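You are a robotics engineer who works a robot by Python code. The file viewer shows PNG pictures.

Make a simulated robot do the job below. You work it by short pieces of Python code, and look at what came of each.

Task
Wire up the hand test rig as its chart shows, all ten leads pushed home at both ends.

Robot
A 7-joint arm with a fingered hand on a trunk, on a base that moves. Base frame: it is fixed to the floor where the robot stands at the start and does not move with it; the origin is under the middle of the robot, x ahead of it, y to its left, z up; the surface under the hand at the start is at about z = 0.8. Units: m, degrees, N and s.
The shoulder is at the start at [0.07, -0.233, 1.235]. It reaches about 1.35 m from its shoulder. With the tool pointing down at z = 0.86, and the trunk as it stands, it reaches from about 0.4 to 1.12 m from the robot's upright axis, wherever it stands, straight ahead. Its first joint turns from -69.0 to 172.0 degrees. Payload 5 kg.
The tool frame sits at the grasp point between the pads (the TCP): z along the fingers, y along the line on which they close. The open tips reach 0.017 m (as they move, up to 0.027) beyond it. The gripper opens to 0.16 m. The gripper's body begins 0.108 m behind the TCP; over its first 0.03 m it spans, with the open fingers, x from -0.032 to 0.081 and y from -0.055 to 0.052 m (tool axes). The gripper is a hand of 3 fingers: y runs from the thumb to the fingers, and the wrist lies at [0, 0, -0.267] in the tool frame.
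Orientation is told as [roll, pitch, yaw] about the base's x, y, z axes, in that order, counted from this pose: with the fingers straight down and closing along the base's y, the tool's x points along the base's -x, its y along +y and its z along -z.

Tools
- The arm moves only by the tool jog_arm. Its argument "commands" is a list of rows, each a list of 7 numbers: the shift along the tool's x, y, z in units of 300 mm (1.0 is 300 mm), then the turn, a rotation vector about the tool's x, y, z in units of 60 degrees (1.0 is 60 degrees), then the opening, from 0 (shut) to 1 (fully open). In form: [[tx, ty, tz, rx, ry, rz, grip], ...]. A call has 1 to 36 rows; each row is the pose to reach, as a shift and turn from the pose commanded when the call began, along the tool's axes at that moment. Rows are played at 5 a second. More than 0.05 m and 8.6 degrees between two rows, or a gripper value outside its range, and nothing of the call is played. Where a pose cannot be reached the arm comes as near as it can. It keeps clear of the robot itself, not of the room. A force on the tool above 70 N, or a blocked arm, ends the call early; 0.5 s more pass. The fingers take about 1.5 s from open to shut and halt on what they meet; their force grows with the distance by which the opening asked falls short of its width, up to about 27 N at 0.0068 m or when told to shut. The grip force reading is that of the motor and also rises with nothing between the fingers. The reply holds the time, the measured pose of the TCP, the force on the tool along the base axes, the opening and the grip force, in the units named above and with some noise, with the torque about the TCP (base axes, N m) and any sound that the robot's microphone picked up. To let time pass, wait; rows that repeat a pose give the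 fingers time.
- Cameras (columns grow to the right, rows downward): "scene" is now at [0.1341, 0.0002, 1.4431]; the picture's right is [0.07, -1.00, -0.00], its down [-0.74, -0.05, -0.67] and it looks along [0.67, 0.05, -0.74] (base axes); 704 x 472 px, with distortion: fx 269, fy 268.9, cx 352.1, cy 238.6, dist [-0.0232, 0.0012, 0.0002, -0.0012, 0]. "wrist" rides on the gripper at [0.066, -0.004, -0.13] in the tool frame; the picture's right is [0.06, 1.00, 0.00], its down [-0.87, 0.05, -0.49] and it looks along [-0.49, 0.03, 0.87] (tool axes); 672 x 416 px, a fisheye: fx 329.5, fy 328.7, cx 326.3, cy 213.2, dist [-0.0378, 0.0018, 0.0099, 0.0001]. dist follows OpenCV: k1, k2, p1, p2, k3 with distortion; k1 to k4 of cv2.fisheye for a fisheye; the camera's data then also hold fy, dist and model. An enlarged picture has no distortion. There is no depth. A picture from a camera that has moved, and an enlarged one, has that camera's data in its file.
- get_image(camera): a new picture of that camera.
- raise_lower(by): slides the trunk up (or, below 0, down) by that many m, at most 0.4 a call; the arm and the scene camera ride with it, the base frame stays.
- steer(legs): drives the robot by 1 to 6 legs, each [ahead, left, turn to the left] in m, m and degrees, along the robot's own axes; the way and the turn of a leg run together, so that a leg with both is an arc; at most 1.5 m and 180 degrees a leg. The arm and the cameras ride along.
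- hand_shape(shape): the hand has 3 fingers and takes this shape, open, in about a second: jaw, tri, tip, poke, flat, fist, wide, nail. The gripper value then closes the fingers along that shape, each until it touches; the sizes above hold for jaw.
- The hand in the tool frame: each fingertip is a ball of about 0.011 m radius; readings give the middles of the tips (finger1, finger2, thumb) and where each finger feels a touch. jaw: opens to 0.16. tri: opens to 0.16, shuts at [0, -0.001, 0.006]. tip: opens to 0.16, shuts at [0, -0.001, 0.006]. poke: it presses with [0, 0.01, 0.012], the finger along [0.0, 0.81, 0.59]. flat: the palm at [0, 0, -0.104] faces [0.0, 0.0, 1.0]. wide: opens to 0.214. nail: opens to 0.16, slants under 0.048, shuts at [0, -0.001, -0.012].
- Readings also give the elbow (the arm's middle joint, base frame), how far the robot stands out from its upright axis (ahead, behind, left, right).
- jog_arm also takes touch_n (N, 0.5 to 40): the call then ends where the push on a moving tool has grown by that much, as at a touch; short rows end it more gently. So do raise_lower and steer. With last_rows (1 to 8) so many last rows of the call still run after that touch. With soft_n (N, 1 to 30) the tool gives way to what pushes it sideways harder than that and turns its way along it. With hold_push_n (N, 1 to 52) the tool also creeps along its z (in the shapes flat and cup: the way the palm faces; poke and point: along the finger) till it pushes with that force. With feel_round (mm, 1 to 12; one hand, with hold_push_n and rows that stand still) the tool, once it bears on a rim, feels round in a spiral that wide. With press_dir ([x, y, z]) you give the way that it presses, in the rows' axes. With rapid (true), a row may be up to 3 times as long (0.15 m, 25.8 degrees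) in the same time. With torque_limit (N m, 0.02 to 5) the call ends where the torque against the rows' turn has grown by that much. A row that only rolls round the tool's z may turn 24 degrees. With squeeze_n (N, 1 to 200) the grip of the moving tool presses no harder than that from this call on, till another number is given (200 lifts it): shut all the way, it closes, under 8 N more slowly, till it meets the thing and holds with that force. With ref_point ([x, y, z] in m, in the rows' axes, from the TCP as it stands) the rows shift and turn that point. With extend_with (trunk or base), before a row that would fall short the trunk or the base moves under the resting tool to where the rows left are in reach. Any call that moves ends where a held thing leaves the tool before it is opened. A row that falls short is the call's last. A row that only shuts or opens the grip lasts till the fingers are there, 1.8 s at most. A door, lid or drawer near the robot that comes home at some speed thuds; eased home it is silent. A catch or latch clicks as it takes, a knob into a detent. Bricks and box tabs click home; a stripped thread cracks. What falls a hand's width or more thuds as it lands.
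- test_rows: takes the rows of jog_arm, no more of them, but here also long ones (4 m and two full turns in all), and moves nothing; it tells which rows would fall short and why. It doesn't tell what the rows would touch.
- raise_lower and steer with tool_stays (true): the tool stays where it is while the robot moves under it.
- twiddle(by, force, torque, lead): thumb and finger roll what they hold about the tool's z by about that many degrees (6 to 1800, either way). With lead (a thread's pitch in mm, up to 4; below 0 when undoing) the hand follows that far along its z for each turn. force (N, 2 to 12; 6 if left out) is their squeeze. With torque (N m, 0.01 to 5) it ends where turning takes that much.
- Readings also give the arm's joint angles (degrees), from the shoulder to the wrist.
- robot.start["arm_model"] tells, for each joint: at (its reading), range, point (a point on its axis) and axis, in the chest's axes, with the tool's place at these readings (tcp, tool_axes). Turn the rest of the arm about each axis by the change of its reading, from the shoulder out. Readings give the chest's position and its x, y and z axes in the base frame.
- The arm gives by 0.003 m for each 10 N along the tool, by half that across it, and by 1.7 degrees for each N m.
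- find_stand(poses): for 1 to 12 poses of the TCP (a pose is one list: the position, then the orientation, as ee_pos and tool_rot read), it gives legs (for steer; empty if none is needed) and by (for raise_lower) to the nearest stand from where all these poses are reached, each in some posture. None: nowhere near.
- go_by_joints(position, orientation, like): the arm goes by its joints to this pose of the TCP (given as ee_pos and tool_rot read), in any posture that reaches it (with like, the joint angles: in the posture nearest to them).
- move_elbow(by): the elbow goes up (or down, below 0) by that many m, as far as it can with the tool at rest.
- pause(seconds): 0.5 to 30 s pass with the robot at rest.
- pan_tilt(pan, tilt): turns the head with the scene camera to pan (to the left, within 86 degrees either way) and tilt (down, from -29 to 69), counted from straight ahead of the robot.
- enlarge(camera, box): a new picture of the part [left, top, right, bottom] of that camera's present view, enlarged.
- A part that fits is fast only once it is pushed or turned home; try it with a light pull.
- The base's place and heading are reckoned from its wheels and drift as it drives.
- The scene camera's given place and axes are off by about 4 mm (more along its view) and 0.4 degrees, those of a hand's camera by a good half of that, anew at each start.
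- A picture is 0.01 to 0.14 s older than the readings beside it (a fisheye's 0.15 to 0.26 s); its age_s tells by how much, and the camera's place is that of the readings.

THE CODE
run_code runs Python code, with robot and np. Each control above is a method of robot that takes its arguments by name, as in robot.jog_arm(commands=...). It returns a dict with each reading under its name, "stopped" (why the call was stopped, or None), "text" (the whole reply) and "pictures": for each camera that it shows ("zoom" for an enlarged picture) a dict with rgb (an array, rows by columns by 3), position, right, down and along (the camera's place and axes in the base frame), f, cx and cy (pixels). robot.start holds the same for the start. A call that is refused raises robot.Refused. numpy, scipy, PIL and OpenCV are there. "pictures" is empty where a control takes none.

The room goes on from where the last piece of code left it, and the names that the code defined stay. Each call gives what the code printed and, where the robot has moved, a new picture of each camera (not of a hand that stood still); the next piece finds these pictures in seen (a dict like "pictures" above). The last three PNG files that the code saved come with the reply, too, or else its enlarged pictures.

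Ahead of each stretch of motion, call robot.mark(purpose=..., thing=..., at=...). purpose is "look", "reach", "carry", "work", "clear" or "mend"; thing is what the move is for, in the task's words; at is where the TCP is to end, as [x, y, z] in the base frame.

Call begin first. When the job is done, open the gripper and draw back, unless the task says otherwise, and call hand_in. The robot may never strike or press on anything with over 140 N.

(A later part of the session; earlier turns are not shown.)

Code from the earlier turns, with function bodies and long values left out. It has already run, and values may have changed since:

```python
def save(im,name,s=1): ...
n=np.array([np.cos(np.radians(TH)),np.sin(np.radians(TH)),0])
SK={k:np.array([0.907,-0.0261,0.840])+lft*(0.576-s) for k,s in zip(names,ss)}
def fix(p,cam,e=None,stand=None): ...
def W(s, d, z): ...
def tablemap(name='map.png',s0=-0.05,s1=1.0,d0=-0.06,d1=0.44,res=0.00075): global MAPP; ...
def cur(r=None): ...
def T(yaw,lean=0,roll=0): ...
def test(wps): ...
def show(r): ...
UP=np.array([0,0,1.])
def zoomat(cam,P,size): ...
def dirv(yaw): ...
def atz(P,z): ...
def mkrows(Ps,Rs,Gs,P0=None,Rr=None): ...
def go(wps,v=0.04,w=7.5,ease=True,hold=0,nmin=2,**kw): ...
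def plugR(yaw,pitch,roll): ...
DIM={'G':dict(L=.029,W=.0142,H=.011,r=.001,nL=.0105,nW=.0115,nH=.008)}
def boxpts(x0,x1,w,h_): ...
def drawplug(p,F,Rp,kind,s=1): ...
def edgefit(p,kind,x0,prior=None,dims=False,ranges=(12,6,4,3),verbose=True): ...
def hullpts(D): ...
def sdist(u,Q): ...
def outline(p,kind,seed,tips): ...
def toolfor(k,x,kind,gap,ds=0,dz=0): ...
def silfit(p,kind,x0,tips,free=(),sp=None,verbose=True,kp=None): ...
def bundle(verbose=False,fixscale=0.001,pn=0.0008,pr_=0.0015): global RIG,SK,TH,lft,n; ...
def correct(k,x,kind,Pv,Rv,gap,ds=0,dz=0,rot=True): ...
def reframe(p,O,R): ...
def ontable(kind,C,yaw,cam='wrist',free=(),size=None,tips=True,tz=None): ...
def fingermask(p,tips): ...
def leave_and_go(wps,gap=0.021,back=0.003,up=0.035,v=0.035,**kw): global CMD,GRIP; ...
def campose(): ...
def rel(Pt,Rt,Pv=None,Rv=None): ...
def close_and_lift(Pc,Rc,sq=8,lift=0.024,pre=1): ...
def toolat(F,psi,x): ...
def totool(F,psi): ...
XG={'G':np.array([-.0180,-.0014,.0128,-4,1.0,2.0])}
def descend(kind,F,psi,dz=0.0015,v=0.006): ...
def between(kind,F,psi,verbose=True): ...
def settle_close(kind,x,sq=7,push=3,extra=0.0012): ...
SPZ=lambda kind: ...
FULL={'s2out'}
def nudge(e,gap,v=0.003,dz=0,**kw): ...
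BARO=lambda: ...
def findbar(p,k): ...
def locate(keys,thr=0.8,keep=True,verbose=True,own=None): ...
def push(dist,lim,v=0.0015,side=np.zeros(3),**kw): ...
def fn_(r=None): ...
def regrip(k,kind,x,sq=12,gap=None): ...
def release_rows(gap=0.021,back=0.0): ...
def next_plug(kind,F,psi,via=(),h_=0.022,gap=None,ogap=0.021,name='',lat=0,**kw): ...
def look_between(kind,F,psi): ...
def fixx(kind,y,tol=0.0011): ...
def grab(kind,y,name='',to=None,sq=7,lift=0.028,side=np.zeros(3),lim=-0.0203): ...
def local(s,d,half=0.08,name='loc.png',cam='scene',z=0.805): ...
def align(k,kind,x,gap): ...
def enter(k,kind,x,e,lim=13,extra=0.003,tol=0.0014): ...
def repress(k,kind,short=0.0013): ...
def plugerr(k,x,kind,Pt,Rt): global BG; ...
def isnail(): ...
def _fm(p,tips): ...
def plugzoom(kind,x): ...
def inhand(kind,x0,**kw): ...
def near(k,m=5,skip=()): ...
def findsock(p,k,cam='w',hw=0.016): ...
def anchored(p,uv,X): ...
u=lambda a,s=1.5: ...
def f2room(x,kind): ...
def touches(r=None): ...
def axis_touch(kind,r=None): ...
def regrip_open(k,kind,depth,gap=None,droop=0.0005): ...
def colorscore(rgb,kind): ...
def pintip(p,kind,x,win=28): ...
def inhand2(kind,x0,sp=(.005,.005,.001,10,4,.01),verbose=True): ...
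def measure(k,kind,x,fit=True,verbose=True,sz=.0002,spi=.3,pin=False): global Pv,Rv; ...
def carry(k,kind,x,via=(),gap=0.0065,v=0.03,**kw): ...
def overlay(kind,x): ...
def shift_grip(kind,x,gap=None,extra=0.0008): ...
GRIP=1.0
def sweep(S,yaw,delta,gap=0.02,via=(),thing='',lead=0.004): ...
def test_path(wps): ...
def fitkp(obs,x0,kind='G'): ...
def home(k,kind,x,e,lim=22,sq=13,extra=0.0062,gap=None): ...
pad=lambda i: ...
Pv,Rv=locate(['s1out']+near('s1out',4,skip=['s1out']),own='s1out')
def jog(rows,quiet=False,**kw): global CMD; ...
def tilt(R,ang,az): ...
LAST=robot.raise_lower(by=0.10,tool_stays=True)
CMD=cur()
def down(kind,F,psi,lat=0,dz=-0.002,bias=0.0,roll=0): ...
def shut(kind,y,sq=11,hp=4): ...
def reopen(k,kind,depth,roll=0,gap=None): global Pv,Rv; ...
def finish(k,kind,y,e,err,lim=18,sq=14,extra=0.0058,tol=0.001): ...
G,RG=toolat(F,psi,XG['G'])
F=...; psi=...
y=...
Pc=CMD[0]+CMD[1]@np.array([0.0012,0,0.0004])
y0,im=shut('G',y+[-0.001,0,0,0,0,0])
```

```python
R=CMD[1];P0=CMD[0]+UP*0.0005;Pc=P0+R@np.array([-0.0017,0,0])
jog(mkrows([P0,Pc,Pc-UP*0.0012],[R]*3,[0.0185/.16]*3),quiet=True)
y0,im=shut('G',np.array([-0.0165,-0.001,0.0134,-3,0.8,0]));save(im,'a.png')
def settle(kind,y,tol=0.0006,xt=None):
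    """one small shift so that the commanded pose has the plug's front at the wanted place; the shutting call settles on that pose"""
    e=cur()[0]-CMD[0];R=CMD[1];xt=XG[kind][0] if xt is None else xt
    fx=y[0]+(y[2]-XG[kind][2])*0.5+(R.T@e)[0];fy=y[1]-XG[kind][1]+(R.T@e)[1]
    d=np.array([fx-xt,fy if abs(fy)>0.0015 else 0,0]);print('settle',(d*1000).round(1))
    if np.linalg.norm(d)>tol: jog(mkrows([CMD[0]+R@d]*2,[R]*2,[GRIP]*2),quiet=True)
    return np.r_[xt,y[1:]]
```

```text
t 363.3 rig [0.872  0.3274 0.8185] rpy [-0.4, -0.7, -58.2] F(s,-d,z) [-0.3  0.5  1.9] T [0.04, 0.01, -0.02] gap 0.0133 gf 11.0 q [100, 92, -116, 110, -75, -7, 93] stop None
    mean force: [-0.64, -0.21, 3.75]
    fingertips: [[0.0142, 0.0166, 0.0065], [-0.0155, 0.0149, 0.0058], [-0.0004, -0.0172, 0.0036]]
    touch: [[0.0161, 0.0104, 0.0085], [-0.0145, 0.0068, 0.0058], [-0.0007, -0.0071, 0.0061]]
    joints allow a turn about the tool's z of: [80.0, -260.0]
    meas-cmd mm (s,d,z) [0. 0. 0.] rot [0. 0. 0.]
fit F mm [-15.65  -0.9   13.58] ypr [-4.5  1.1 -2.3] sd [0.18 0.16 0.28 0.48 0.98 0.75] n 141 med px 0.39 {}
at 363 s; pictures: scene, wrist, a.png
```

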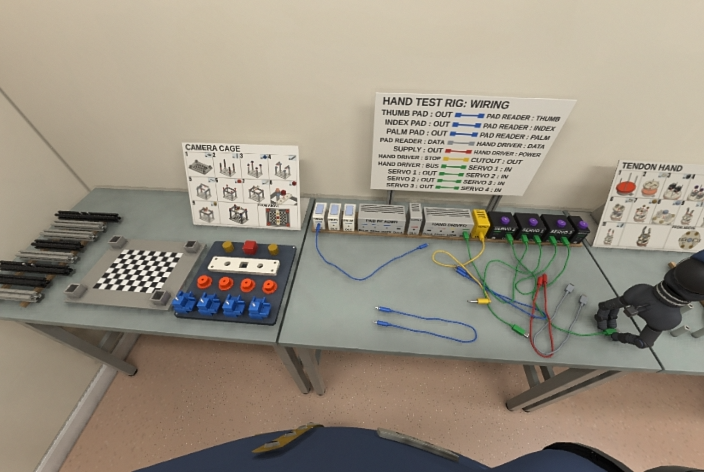

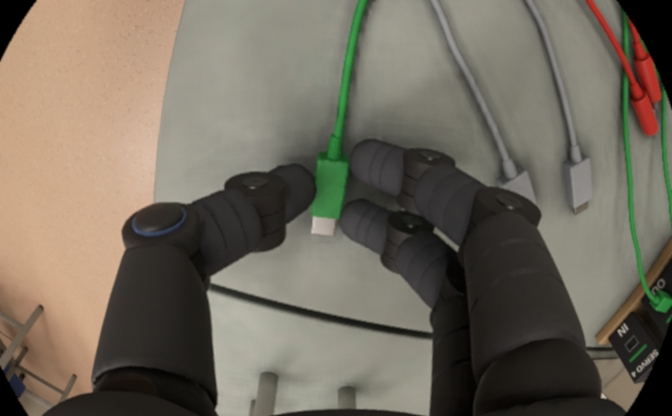

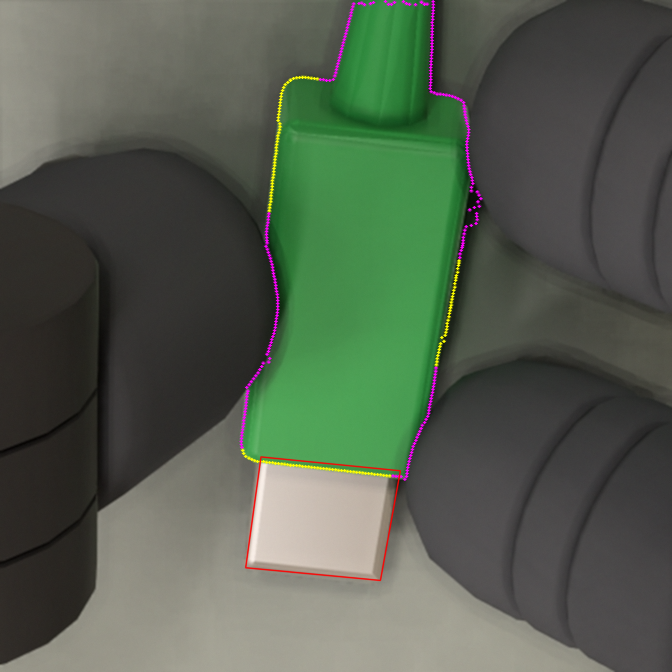

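```python
robot.mark(purpose='carry',thing='green lead plug to SERVO 4 IN',at=list(SK['s4in']-n*0.035+UP*0.013))
go([(CMD[0]+UP*0.012,CMD[1],None,0.005),(W(0.885,0.29,0.865),T(-48),None,0.016),(W(0.905,0.20,0.885),T(-15),None,0.018),(W(0.915,0.11,0.878),T(14),None,0.018)],v=0.016)
if not LAST['stopped']:
    y1,im=inhand('G',y0);save(im,'a.png')
tablemap();None
```

```text
t 367.2 rig [0.9147 0.1093 0.8766] rpy [0.2, -0.2, 13.8] F(s,-d,z) [-0.2  0.2  0. ] T [0.0, -0.03, 0.01] gap 0.0138 gf 10.9 q [99, 72, -113, 82, -76, 5, 14] stop None
    fingertips: [[0.0142, 0.0166, 0.0065], [-0.0155, 0.0149, 0.0058], [-0.0004, -0.0172, 0.0036]]
    touch: [[0.0132, 0.0081, 0.0054], [-0.0144, 0.0073, 0.0065], [-0.0009, -0.0073, 0.0058]]
    joints allow a turn about the tool's z of: [160.0, -190.0]
    meas-cmd mm (s,d,z) [-0.3 -0.7 -1.4] rot [ 0.24 -0.15 -0.2 ]
fit F mm [-16.3   -0.83  13.32] ypr [-4.   1.1 -0.4] sd [0.18 0.07 0.28 0.23 0.98 0.52] n 166 med px 0.17 {}
at 367 s; pictures: scene, wrist, a.png, map.png
```

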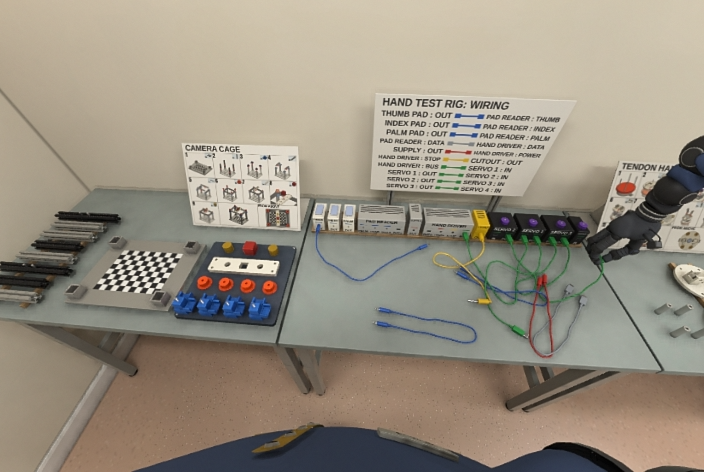

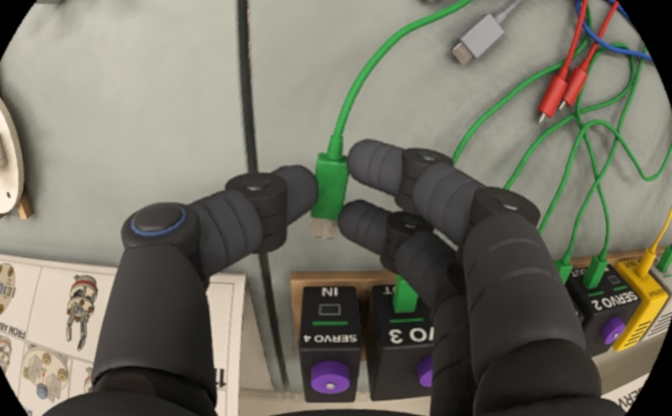

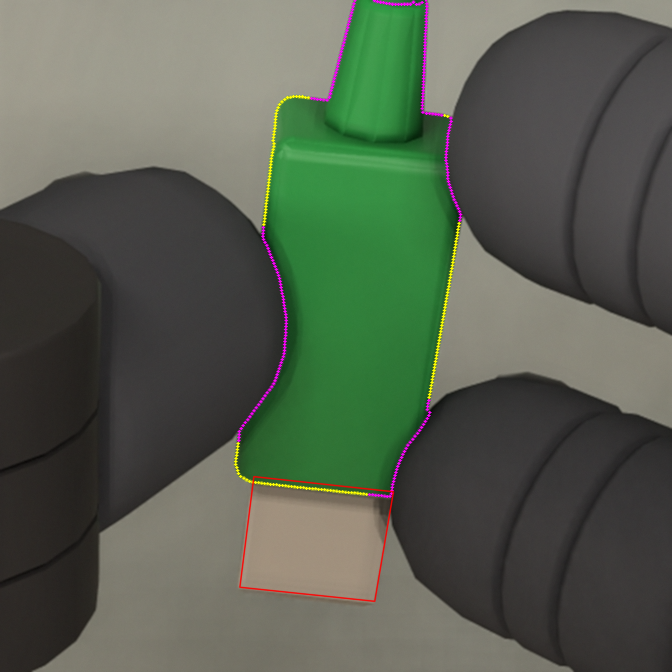

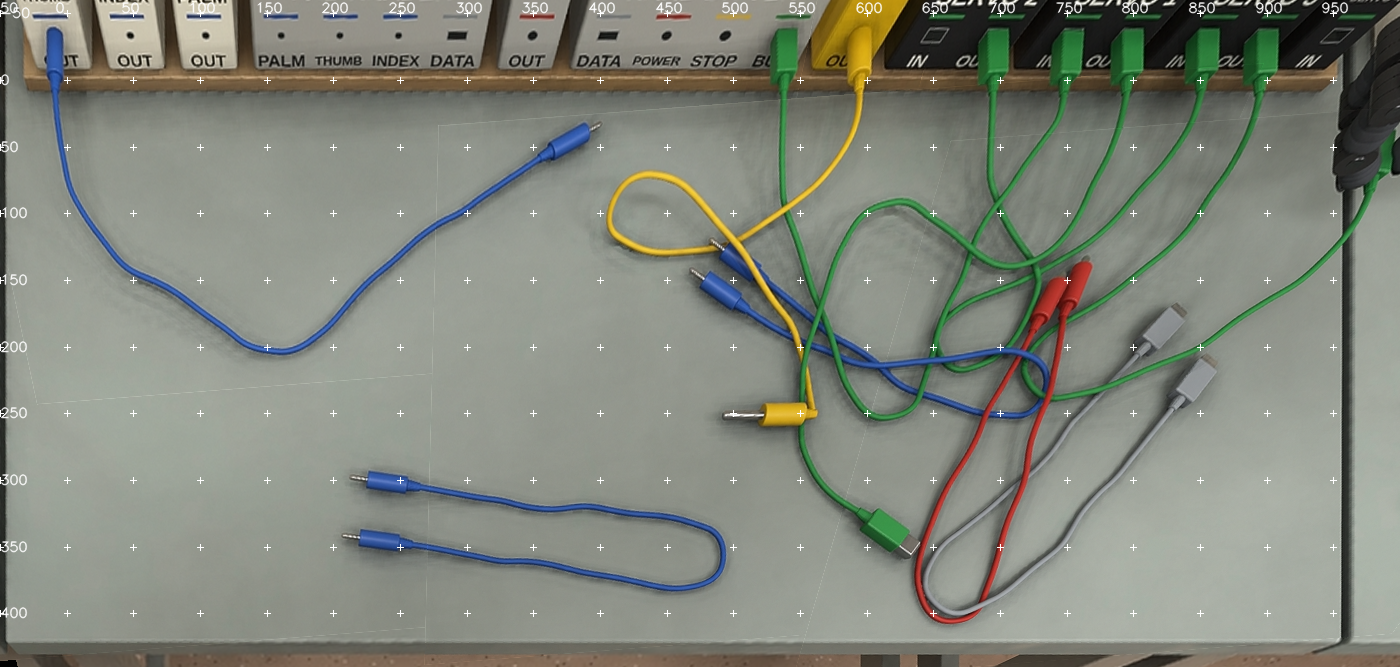

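```python
x,e,im=carry('s4in','G',y1,via=[(W(0.918,0.058,0.897),T(20),None,0.016)],v=0.014,gap=0.0055)
if im is not None: save(im,'a.png')
local(0.78,0.18,0.13,'b.png');None
```

```text
t 369.8 rig [0.9142 0.0351 0.8522] rpy [0.5, -0.9, 21.4] F(s,-d,z) [ 0.5  0.  -0.1] T [0.01, 0.03, 0.01] gap 0.0126 gf 10.9 q [98, 64, -116, 71, -72, 10, 4] stop None
    fingertips: [[0.0153, 0.0164, 0.0048], [-0.0155, 0.0149, 0.0058], [-0.0004, -0.0172, 0.0036]]
    touch: [[0.0131, 0.0077, 0.0061], [-0.0155, 0.0066, 0.0064], [-0.0012, -0.0083, 0.0067]]
    joints allow a turn about the tool's z of: [170.0, -180.0]
    meas-cmd mm (s,d,z) [-0.8  0.5 -0.6] rot [ 0.28  0.14 -0.1 ]
  seen s4in bar:s4in bar:s1in bar:s2out bar:s2in | shift [ 0.6  2.  -0.6] res 0.8
fit F mm [-16.12  -1.2   13.3 ] ypr [-4.7  1.1 -0.2] sd [0.11 0.08 0.18 0.24 0.3  0.42] n 147 med px 0.39 {}
nose tip off socket (s,gap,z) mm [0.01 8.98 0.42] plug ypr [-0.7  0.2  0.4] | body gap if level with socket 19.81
at 370 s; pictures: scene, wrist, a.png, b.png
```

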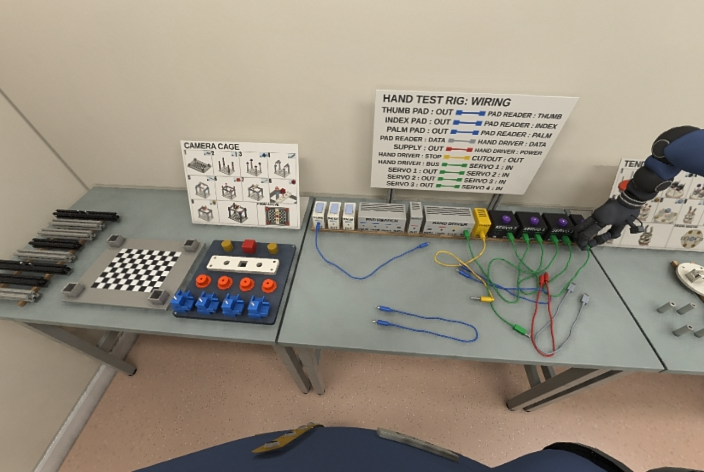

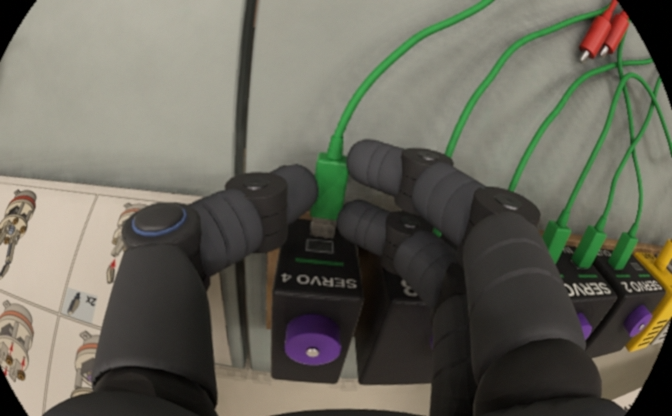

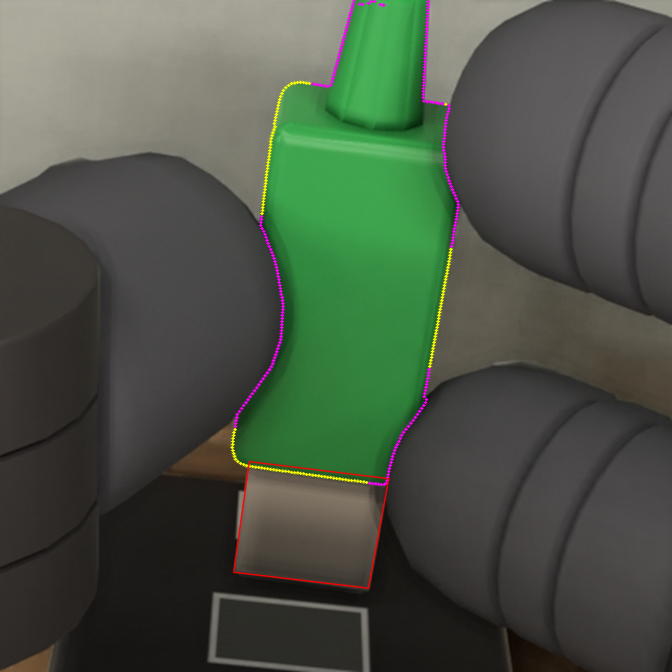

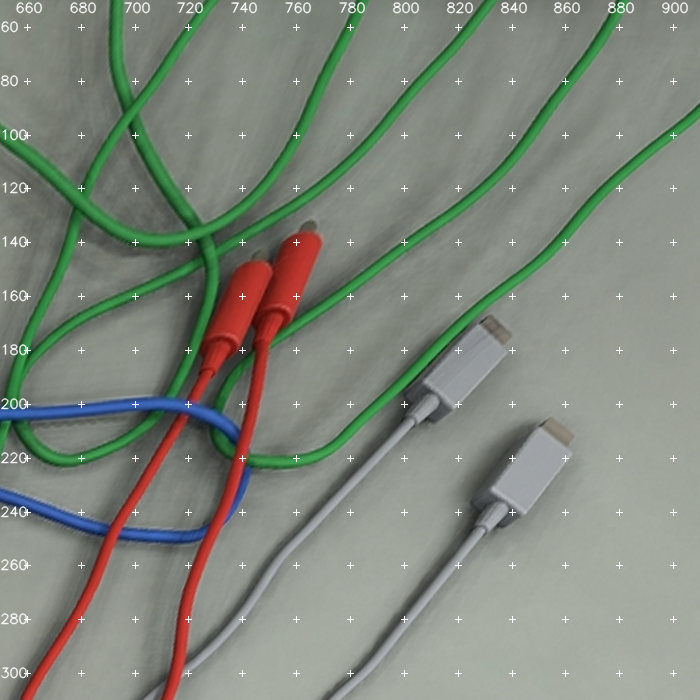

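```python
x,e,im=enter('s4in','G',x,e,extra=0.0045,lim=14)
dep=min(-e[1],DIM['G']['nL']-BG);print('depth',dep)
if dep>0.0032:
    y,e,err,i2=reopen('s4in','G',dep,roll=-1);im=np.hstack([im,i2])
save(im,'a.png')
```

```text
room 3.5
t 372.7 rig [0.9161 0.0217 0.8513] rpy [0.5, -0.8, 21.9] F(s,-d,z) [ 2.  -5.1  0.5] T [0.0, -0.06, 0.06] gap 0.0129 gf 11.4 q [98, 62, -116, 68, -72, 10, 3] stop stopped in row 10: the force on the tool changed by as much as was asked; the commanded pose now lies on the row's line, as far along as the tool got
    fingertips: [[0.0153, 0.0164, 0.0048], [-0.0155, 0.0149, 0.0058], [-0.0004, -0.0172, 0.0036]]
    touch: [[0.0144, 0.0078, 0.0055], [-0.0184, 0.0102, 0.0056], [-0.0009, -0.0081, 0.0062]]
    joints allow a turn about the tool's z of: [170.0, -180.0]
    stopped in row 10: the force on the tool changed by as much as was asked; the commanded pose now lies on the row's line, as far along as the tool got
    meas-cmd mm (s,d,z) [ 1.1  0.  -1.1] rot [0.24 0.23 0.4 ]
  seen bar:s4in bar:s1in bar:s2out s2in bar:s2in | shift [1.1 0.9 0.3] res 1.4
fit F mm [-16.35  -0.6   13.22] ypr [-3.1  1.1  1. ] sd [0.2  0.1  0.19 0.21 0.3  0.58] n 96 med px 0.69 {}
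nose tip off socket (s,gap,z) mm [-0.41 -4.56  0.29] plug ypr [1.5 0.5 1.5] | body gap if level with socket 6.32
depth 0.004560140610331081
t 374.7 rig [0.9151 0.0309 0.8475] rpy [1.2, -0.7, 25.1] F(s,-d,z) [-0.4 -0.2  0.2] T [0.02, 0.0, -0.06] gap 0.0168 gf 0.2 q [98, 63, -116, 69, -72, 11, -1] stop None
    fingertips: [[0.015, 0.0177, 0.0054], [-0.0152, 0.0176, 0.0046], [0.0002, -0.0203, 0.0051]]
    touch: [-, [-0.013, 0.0073, 0.0067], -]
    joints allow a turn about the tool's z of: [180.0, -180.0]
    meas-cmd mm (s,d,z) [-1.4  1.  -0.6] rot [ 0.59 -0.06 -0.21]
  seen bar:s4in bar:s1in bar:s2out s2in bar:s2in | shift [ 0.8  0.9 -0.8] res 1.3
fit F mm [-23.83  -1.74   7.71] ypr [-10.9  -0.4  -2. ] sd [0.2  0.04 0.25 0.16 0.94 0.44] n 218 med px 0.37 {}
nose tip off socket (s,gap,z) mm [ 0.31 -3.69  0.37] plug ypr [-3.1 -0.9 -0.9] | body gap if level with socket 7.27
front on the true axis [-23.8  -2.1   7.6] wanted [-23.7  -1.4   9. ]
at 375 s; pictures: scene, wrist, a.png
```

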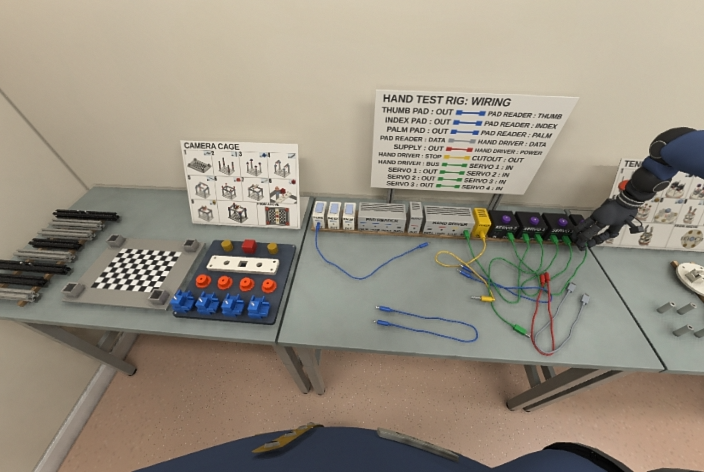

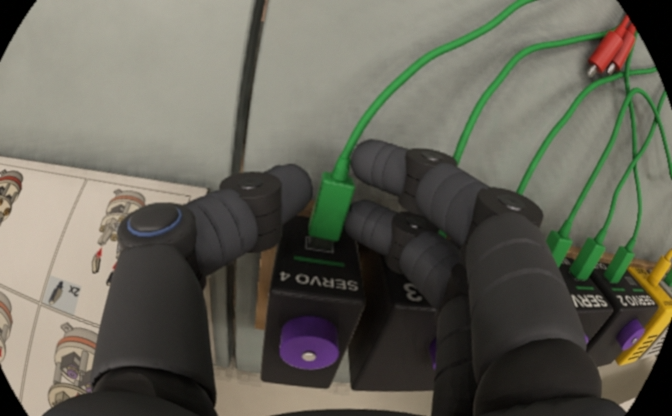

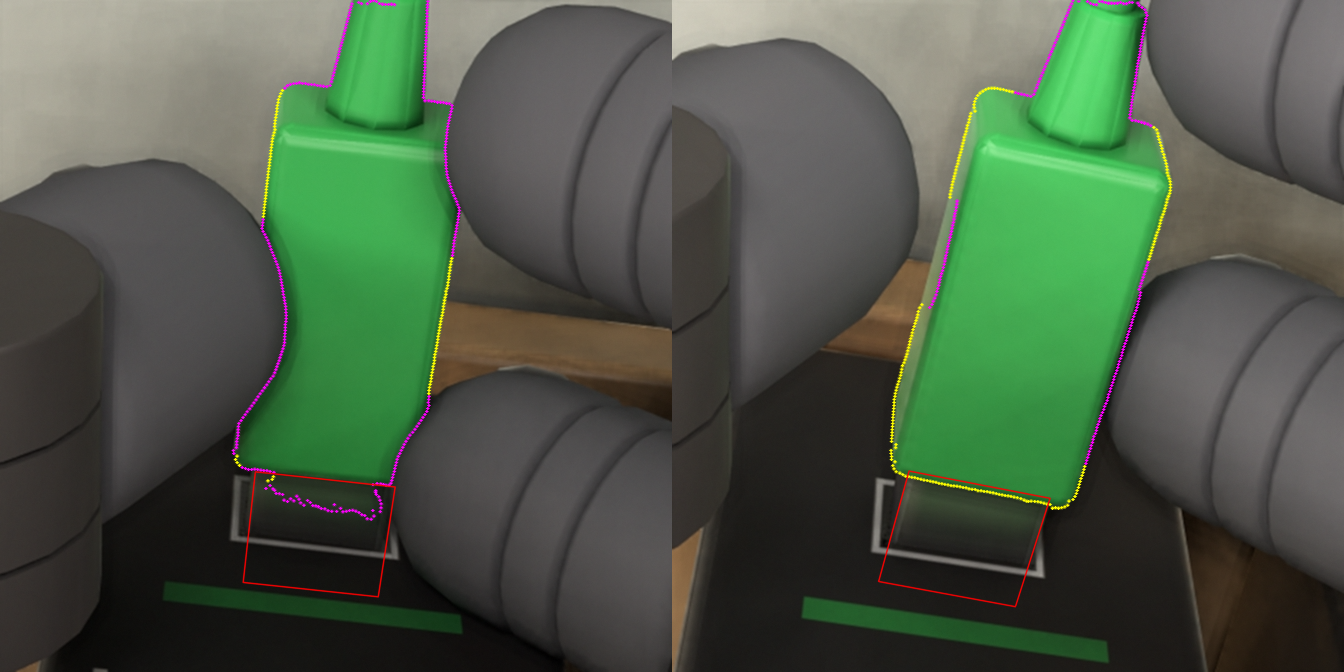

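```python
err[2]=0
x,e,im=finish('s4in','G',y,e,err,tol=0.0005,extra=0.0065);save(im,'a.png');tablemap();local(0.58,0.25,0.15,'b.png');None
```

```text
t 376.5 rig [0.9167 0.0302 0.8468] rpy [1.2, -0.6, 25.1] F(s,-d,z) [ 0.  -0.9  0.4] T [0.06, 0.03, -0.05] gap 0.0105 gf 14.2 q [98, 63, -116, 69, -72, 11, -1] stop None
    mean force: [-0.08, 0.25, -0.01]
    fingertips: [[0.0153, 0.0147, 0.0062], [-0.0151, 0.0158, 0.0062], [0.0001, -0.0147, 0.0042]]
    touch: [[0.0151, 0.0074, 0.0078], [-0.0133, 0.0072, 0.0045], [-0.0004, -0.0049, 0.005]]
    joints allow a turn about the tool's z of: [180.0, -180.0]
    meas-cmd mm (s,d,z) [-0.6  0.4 -1.3] rot [ 0.55  0.03 -0.21]
t 378.3 rig [0.9193 0.0208 0.8458] rpy [1.0, 0.0, 25.2] F(s,-d,z) [ -1.3 -12.8   0.9] T [0.0, 0.05, 0.15] gap 0.0093 gf 13.7 q [97, 61, -116, 66, -72, 12, -2] stop None
    fingertips: [[0.0151, 0.014, 0.0055], [-0.0151, 0.0158, 0.0062], [0.0003, -0.0136, 0.0022]]
    touch: [[0.0116, 0.0078, 0.0065], [-0.0179, 0.0115, 0.0061], [-0.0009, -0.0054, 0.0045]]
    joints allow a turn about the tool's z of: [180.0, -180.0]
    heard: snap
    meas-cmd mm (s,d,z) [ 2.   4.9 -2.3] rot [ 0.11  0.49 -0.12]
  seen bar:s4in bar:s1in bar:s2out s2in bar:s2in | shift [ 1.7  0.7 -0.5] res 1.5
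fit F mm [-20.81   0.57   7.53] ypr [-4.7 -0.  -2.6] sd [0.19 0.05 0.27 0.18 0.88 0.48] n 121 med px 0.34 {}
nose tip off socket (s,gap,z) mm [ 0.27 -9.62  0.59] plug ypr [ 3.2  0.  -1.8] | body gap if level with socket 1.10
at 378 s; pictures: scene, wrist, a.png, map.png, b.png
```

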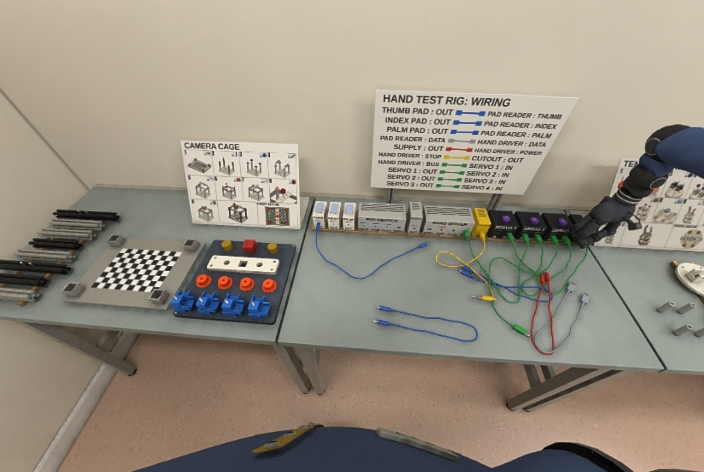

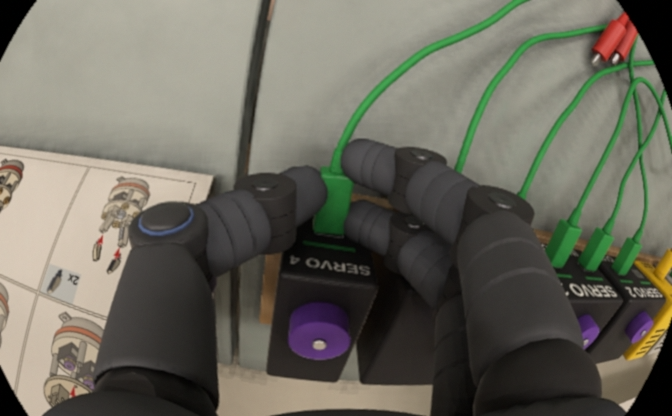

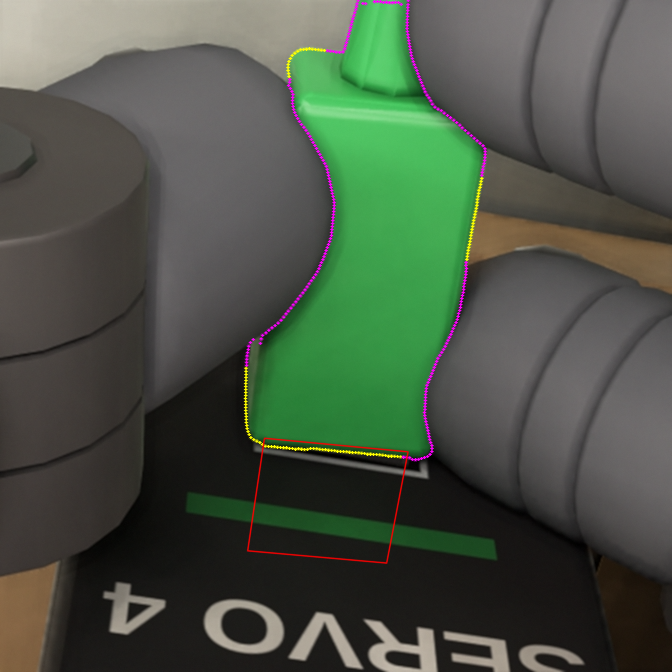

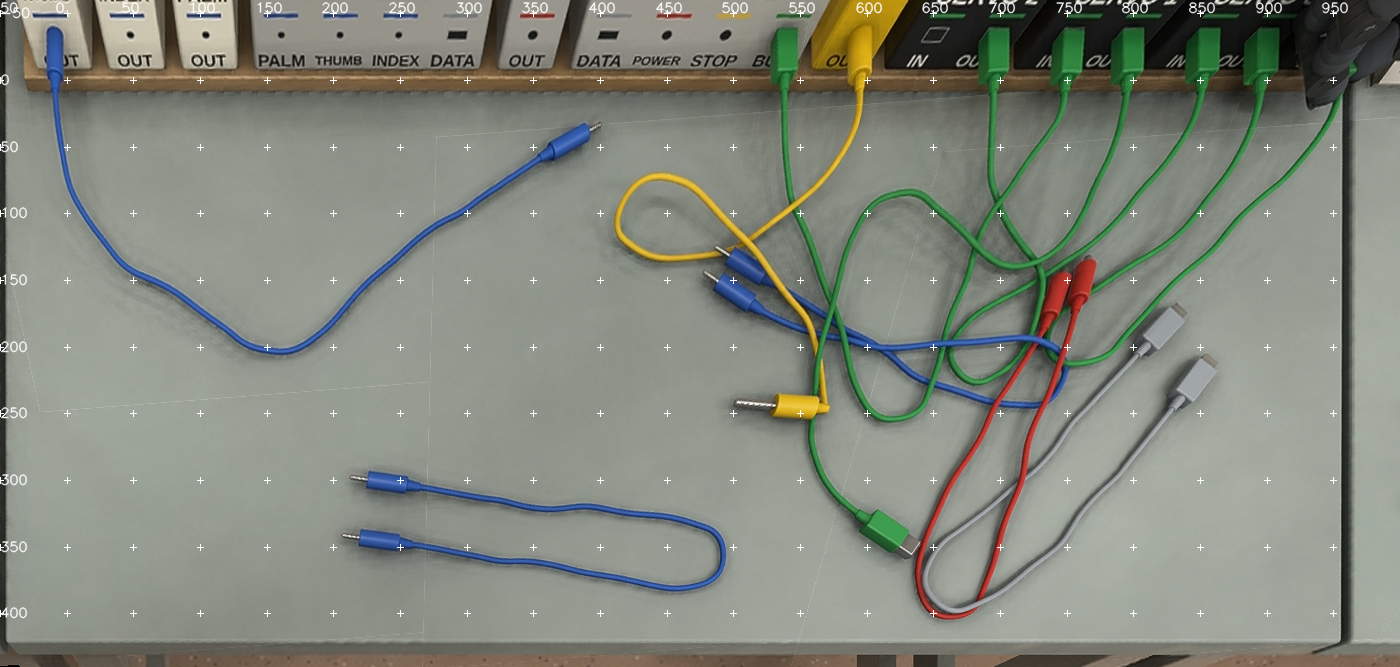

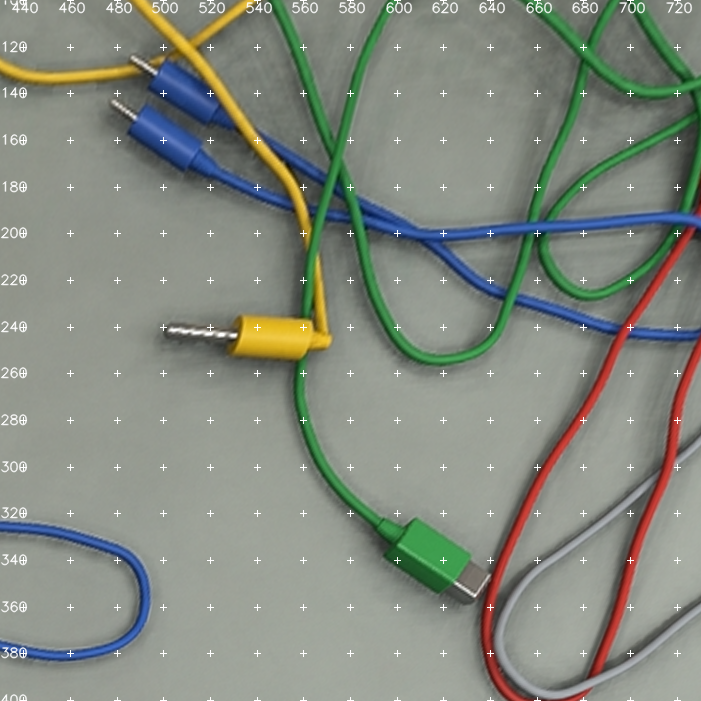

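```python
FULL.add('s4in')
robot.mark(purpose='clear',thing='green plug in SERVO 4 IN',at=list(CMD[0]+UP*0.035))
def letgo(k,kind,x,gap=None):
    global Pv,Rv
    pre=release_rows(gap or DIM[kind]['W']+0.0055,0.001)
    jog(mkrows([a[0] for a in pre],[a[1] for a in pre],[a[2]/.16 for a in pre]),quiet=True)
    Pv,Rv=locate([k]+near(k,4,skip=[k]),own=k)
    y,im=inhand(kind,x+[-0.002,0,0,0,0,0],sp=[.005,.005,.002,5,2,.01 if DIM[kind].get('round') else 3]);e,ypr=plugerr(k,y,kind,Pv,Rv)
    return y,e,im
y,e,im=letgo('s4in','G',x);save(im,'a.png')
```

```text
seen bar:s4in bar:s1in bar:s2out bar:s2in | shift [ 0.2  2.  -0.2] res 0.6
fit F mm [-21.09   0.05   7.68] ypr [-5.3 -0.3 -3.2] sd [0.21 0.04 0.27 0.14 0.97 0.42] n 239 med px 0.49 {}
nose tip off socket (s,gap,z) mm [ 0.06 -9.92  1.11] plug ypr [ 2.6 -0.6 -2.5] | body gap if level with socket 0.54
at 379 s; pictures: scene, wrist, a.png
```

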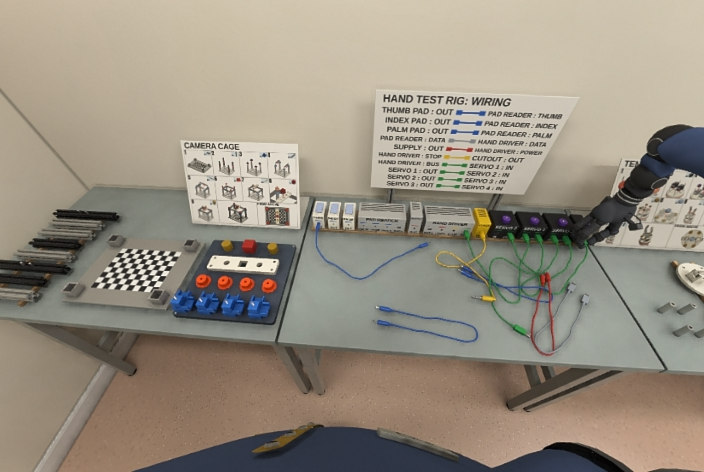

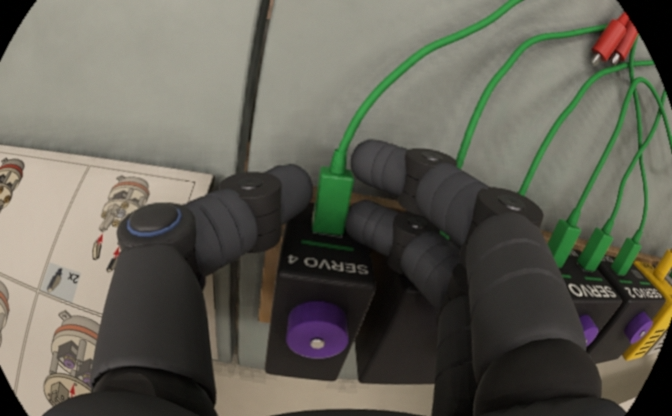

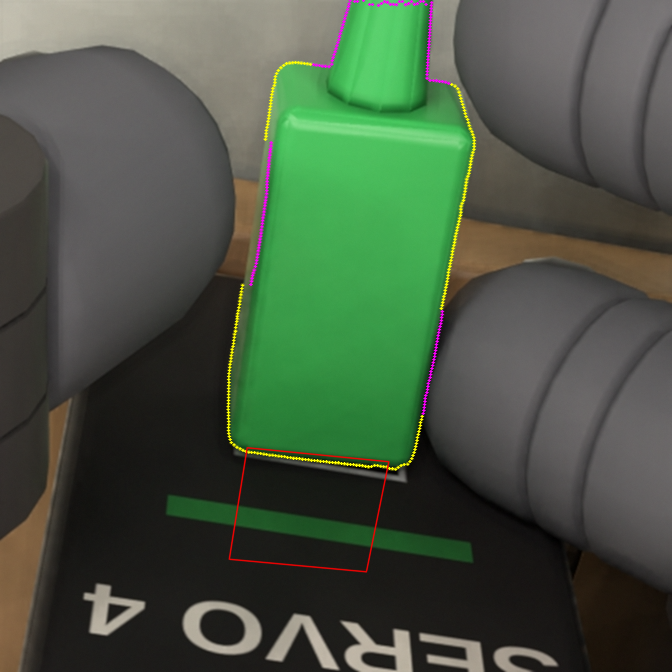

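```python
robot.mark(purpose='mend',thing='green plug in SERVO 4 IN',at=list(CMD[0]))
R=CMD[1];Pc=CMD[0]+R@np.array([0.0032,0.0018,-0.0006])
jog(mkrows([Pc]*2,[R]*2,[GRIP]*2),quiet=True)
y2,im=inhand('G',[-0.0245,-0.002,0.008,-6,0,-3],sp=[.005,.005,.002,5,2,3])
jog(mkrows([Pc]*2,[R]*2,[0]*2),squeeze_n=14)
push(0.0062,16,v=0.002,hold=1)
x,e,im=measure('s4in','G',np.r_[y2[:3],-7,0,-2],sz=.0005,spi=1);save(im,'a.png')
```

```text
fit F mm [-24.04  -1.63   9.24] ypr [-6.3 -2.  -3.9] sd [0.2  0.04 0.25 0.16 1.18 0.42] n 277 med px 0.75 {}
t 381.0 rig [0.9174 0.0249 0.8483] rpy [0.9, -0.5, 25.1] F(s,-d,z) [ 0.2 -0.6 -0.6] T [0.02, -0.01, -0.03] gap 0.0065 gf 14.3 q [97, 62, -116, 68, -72, 11, -1] stop None
    mean force: [-0.14, 0.02, 0.19]
    fingertips: [[0.0153, 0.0131, 0.0061], [-0.015, 0.0155, 0.007], [-0.0001, -0.0151, 0.0055]]
    touch: [[0.015, 0.005, 0.0089], [-0.0141, 0.0065, 0.0063], [-0.0009, -0.0062, 0.0046]]
    joints allow a turn about the tool's z of: [180.0, -180.0]
    meas-cmd mm (s,d,z) [ 1.5  0.2 -0.4] rot [ 0.23 -0.01 -0.22]
t 382.2 rig [0.9171 0.0234 0.8478] rpy [0.9, -0.1, 25.1] F(s,-d,z) [ -0.7 -12.8   2. ] T [0.02, 0.07, -0.02] gap 0.0065 gf 14.2 q [97, 62, -116, 67, -73, 11, -1] stop None
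    fingertips: [[0.0153, 0.0131, 0.0061], [-0.015, 0.0155, 0.007], [-0.0001, -0.0151, 0.0055]]
    touch: [[0.0152, 0.0062, 0.0091], [-0.0144, 0.008, 0.0056], [-0.0015, -0.0058, 0.005]]
    joints allow a turn about the tool's z of: [180.0, -180.0]
    meas-cmd mm (s,d,z) [ 1.2  5.  -0.9] rot [ 0.06  0.35 -0.22]
  seen bar:s4in bar:s1in bar:s2out s2in bar:s2in | shift [ 1.3  0.8 -0.2] res 1.2
fit F mm [-23.76  -0.89   8.79] ypr [-6.4 -0.2 -2.4] sd [0.2  0.05 0.27 0.19 0.89 0.45] n 136 med px 0.33 {}
nose tip off socket (s,gap,z) mm [  0.18 -10.54   0.35] plug ypr [ 1.4 -0.2 -1.5] | body gap if level with socket 0.36
at 382 s; pictures: scene, wrist, a.png
```

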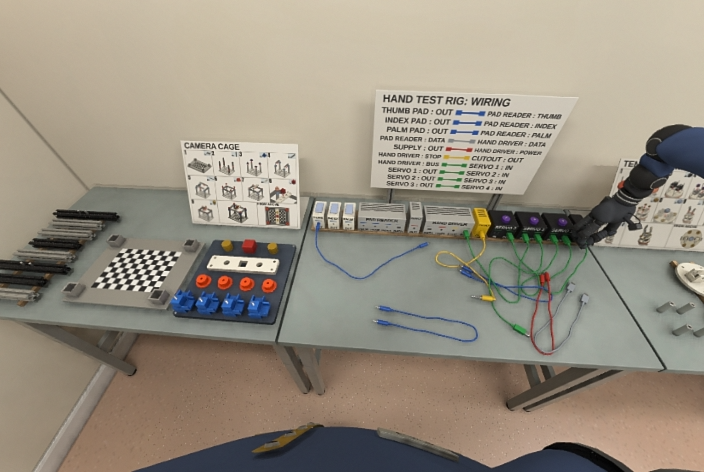

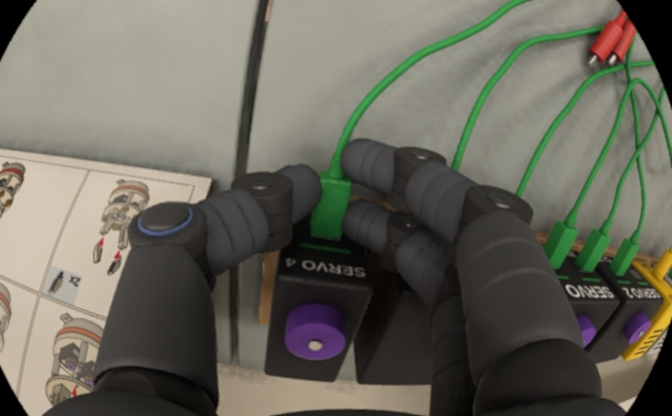

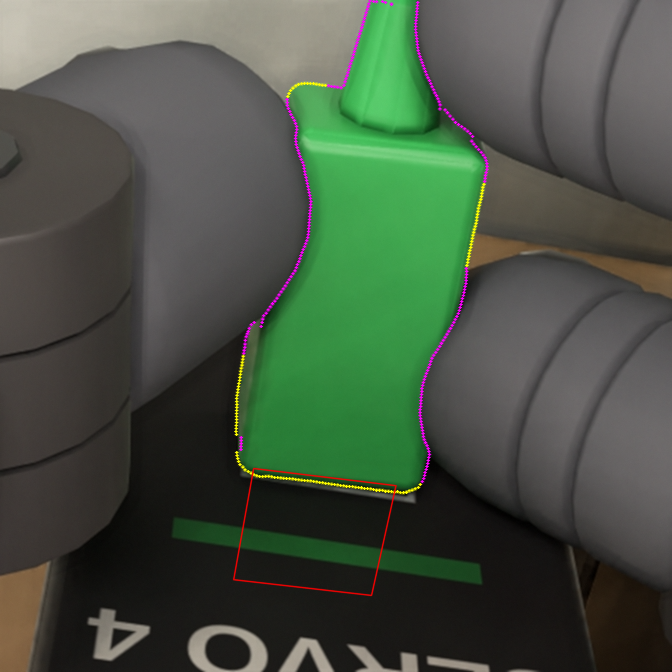

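```python
psi=102.5;F=W(0.5285,0.2445,0.8088);XG['Y']=np.array([-0.0150,-0.001,-0.0088,-1.,0,0]);G,RG=toolat(F,psi,XG['Y'])
robot.mark(purpose='clear',thing='green plug in SERVO 4 IN',at=list(CMD[0]+UP*0.035))
robot.mark(purpose='reach',thing='yellow lead plug for HAND DRIVER STOP',at=list(G))
leave_and_go([(W(0.82,0.12,0.89),T(38),0.03),(atz(G,0.872),RG,0.06)],gap=0.0195,back=0)
LAST=robot.hand_shape(shape='nail');GRIP=1.0;show(LAST)
pw=fix(zoomat('wrist',F-dirv(psi)*0.003,0.11),'w');save(pw,'a.png');local(0.54,0.24,0.08,'b.png',cam='wrist');None
```

```text
t 387.0 rig [0.5435 0.2481 0.8723] rpy [-0.2, -0.1, 103.1] F(s,-d,z) [-0.6 -0.3  0. ] T [0.02, -0.02, -0.01] gap 0.0592 gf 0.0 q [102, 64, -116, 128, -75, -5, -23] stop None
    fingertips: [[0.015, 0.0408, 0.0067], [-0.015, 0.0397, 0.0069], [-0.0003, -0.0407, 0.0057]]
    joints allow a turn about the tool's z of: [190.0, -140.0]
    meas-cmd mm (s,d,z) [0.1 1.6 0.3] rot [ 0.14 -0.17 -0.4 ]
t 387.9 rig [0.5435 0.2459 0.8721] rpy [-0.3, -0.3, 103.7] F(s,-d,z) [-0.6  0.2  0.2] T [-0.01, -0.03, 0.02] gap 0.1594 gf 0.1 q [102, 64, -116, 127, -75, -5, -24] stop None
    fingertips: [[0.0144, 0.089, 0.0075], [-0.0155, 0.0887, 0.0073], [0.0002, -0.0893, 0.0065]]
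at 388 s; pictures: scene, wrist, a.png, b.png
```

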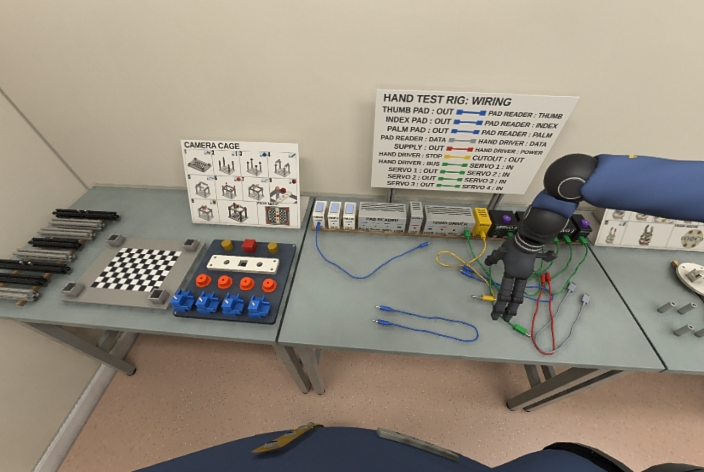

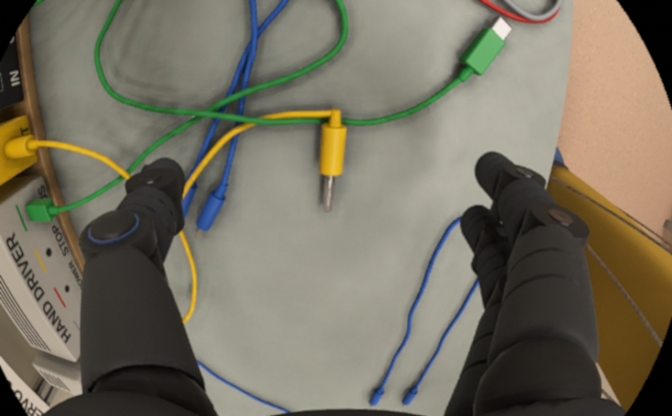

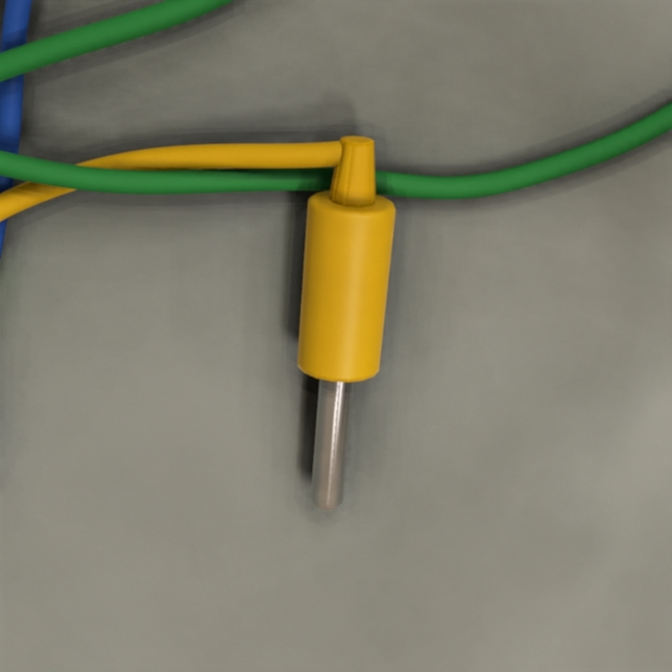

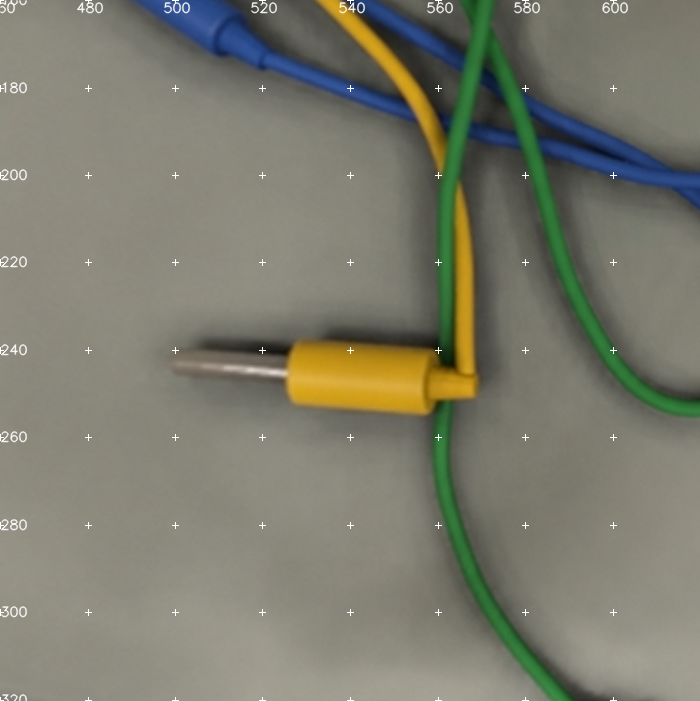

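```python
F,psi,im=ontable('Y',W(0.543,0.246,0.8085),103)
G,RG=toolat(F,psi,XG['Y']);Pc,Rc=rel(G+dirv(psi)*0.0075,RG)
go([(Pc+UP*0.04,Rc,0.05,0.008),(Pc+UP*0.020,Rc,0.0235,0.008)],ease=False,quiet=True)
F,psi,im=ontable('Y',F-dirv(psi)*.0148,psi)
G,RG=toolat(F,psi,XG['Y']);Pc,Rc=rel(G+dirv(psi)*0.0075,RG)
go([(Pc+UP*0.007,Rc,None,0.005),(Pc-UP*0.003,Rc,None,0.003)],ease=False,touch_n=2.5)
go([(CMD[0]+UP*0.0005-dirv(psi)*0.0075,CMD[1],None,0.004)],ease=False,touch_n=5)
y,im=inhand('Y',XG['Y'],sp=[.008,.005,.0015,10,.4,.01]);save(im,'a.png')
```

```text
Y wrist F rig [0.5296 0.2449 0.8085] yaw 102.7 []
Y wrist F rig [0.5293 0.2453 0.8085] yaw 103.0 []
t 392.2 rig [0.5345 0.2486 0.7991] rpy [0.2, -0.1, 103.7] F(s,-d,z) [-0.   0.3 -0.3] T [0.02, 0.01, 0.0] gap 0.0239 gf 0.1 q [93, 61, -116, 124, -69, -12, -26] stop stopped in row 6: the force on the tool changed by as much as was asked; the commanded pose now lies on the row's line, as far along as the tool got
    fingertips: [[0.0151, 0.023, -0.0121], [-0.0145, 0.0214, -0.0119], [0.0004, -0.0249, -0.0143]]
    joints allow a turn about the tool's z of: [200.0, -140.0]
    stopped in row 6: the force on the tool changed by as much as was asked; the commanded pose now lies on the row's line, as far along as the tool got
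    meas-cmd mm (s,d,z) [-1.   0.9  0. ] rot [ 0.34  0.17 -0.17]
t 393.0 rig [0.5425 0.2506 0.7986] rpy [0.2, -0.1, 103.7] F(s,-d,z) [-1.  -0.9  2. ] T [-0.05, 0.01, 0.03] gap 0.0239 gf 0.1 q [93, 62, -116, 124, -69, -12, -27] stop None
    fingertips: [[0.0149, 0.0218, -0.0116], [-0.0145, 0.0214, -0.0119], [0.0004, -0.0249, -0.0143]]
    touch: [[0.0171, 0.0182, -0.0026], -, [0.0009, -0.0237, -0.0013]]
    joints allow a turn about the tool's z of: [200.0, -140.0]
    meas-cmd mm (s,d,z) [-0.5  2.3 -1. ] rot [ 0.34  0.17 -0.17]
fit F mm [-9.11  0.75 -8.78] ypr [ 4.1 -0.  -0. ] sd [0.13 0.05 0.23 0.14 0.38 0.01] n 257 med px 0.42 {}
at 393 s; pictures: scene, wrist, a.png
```

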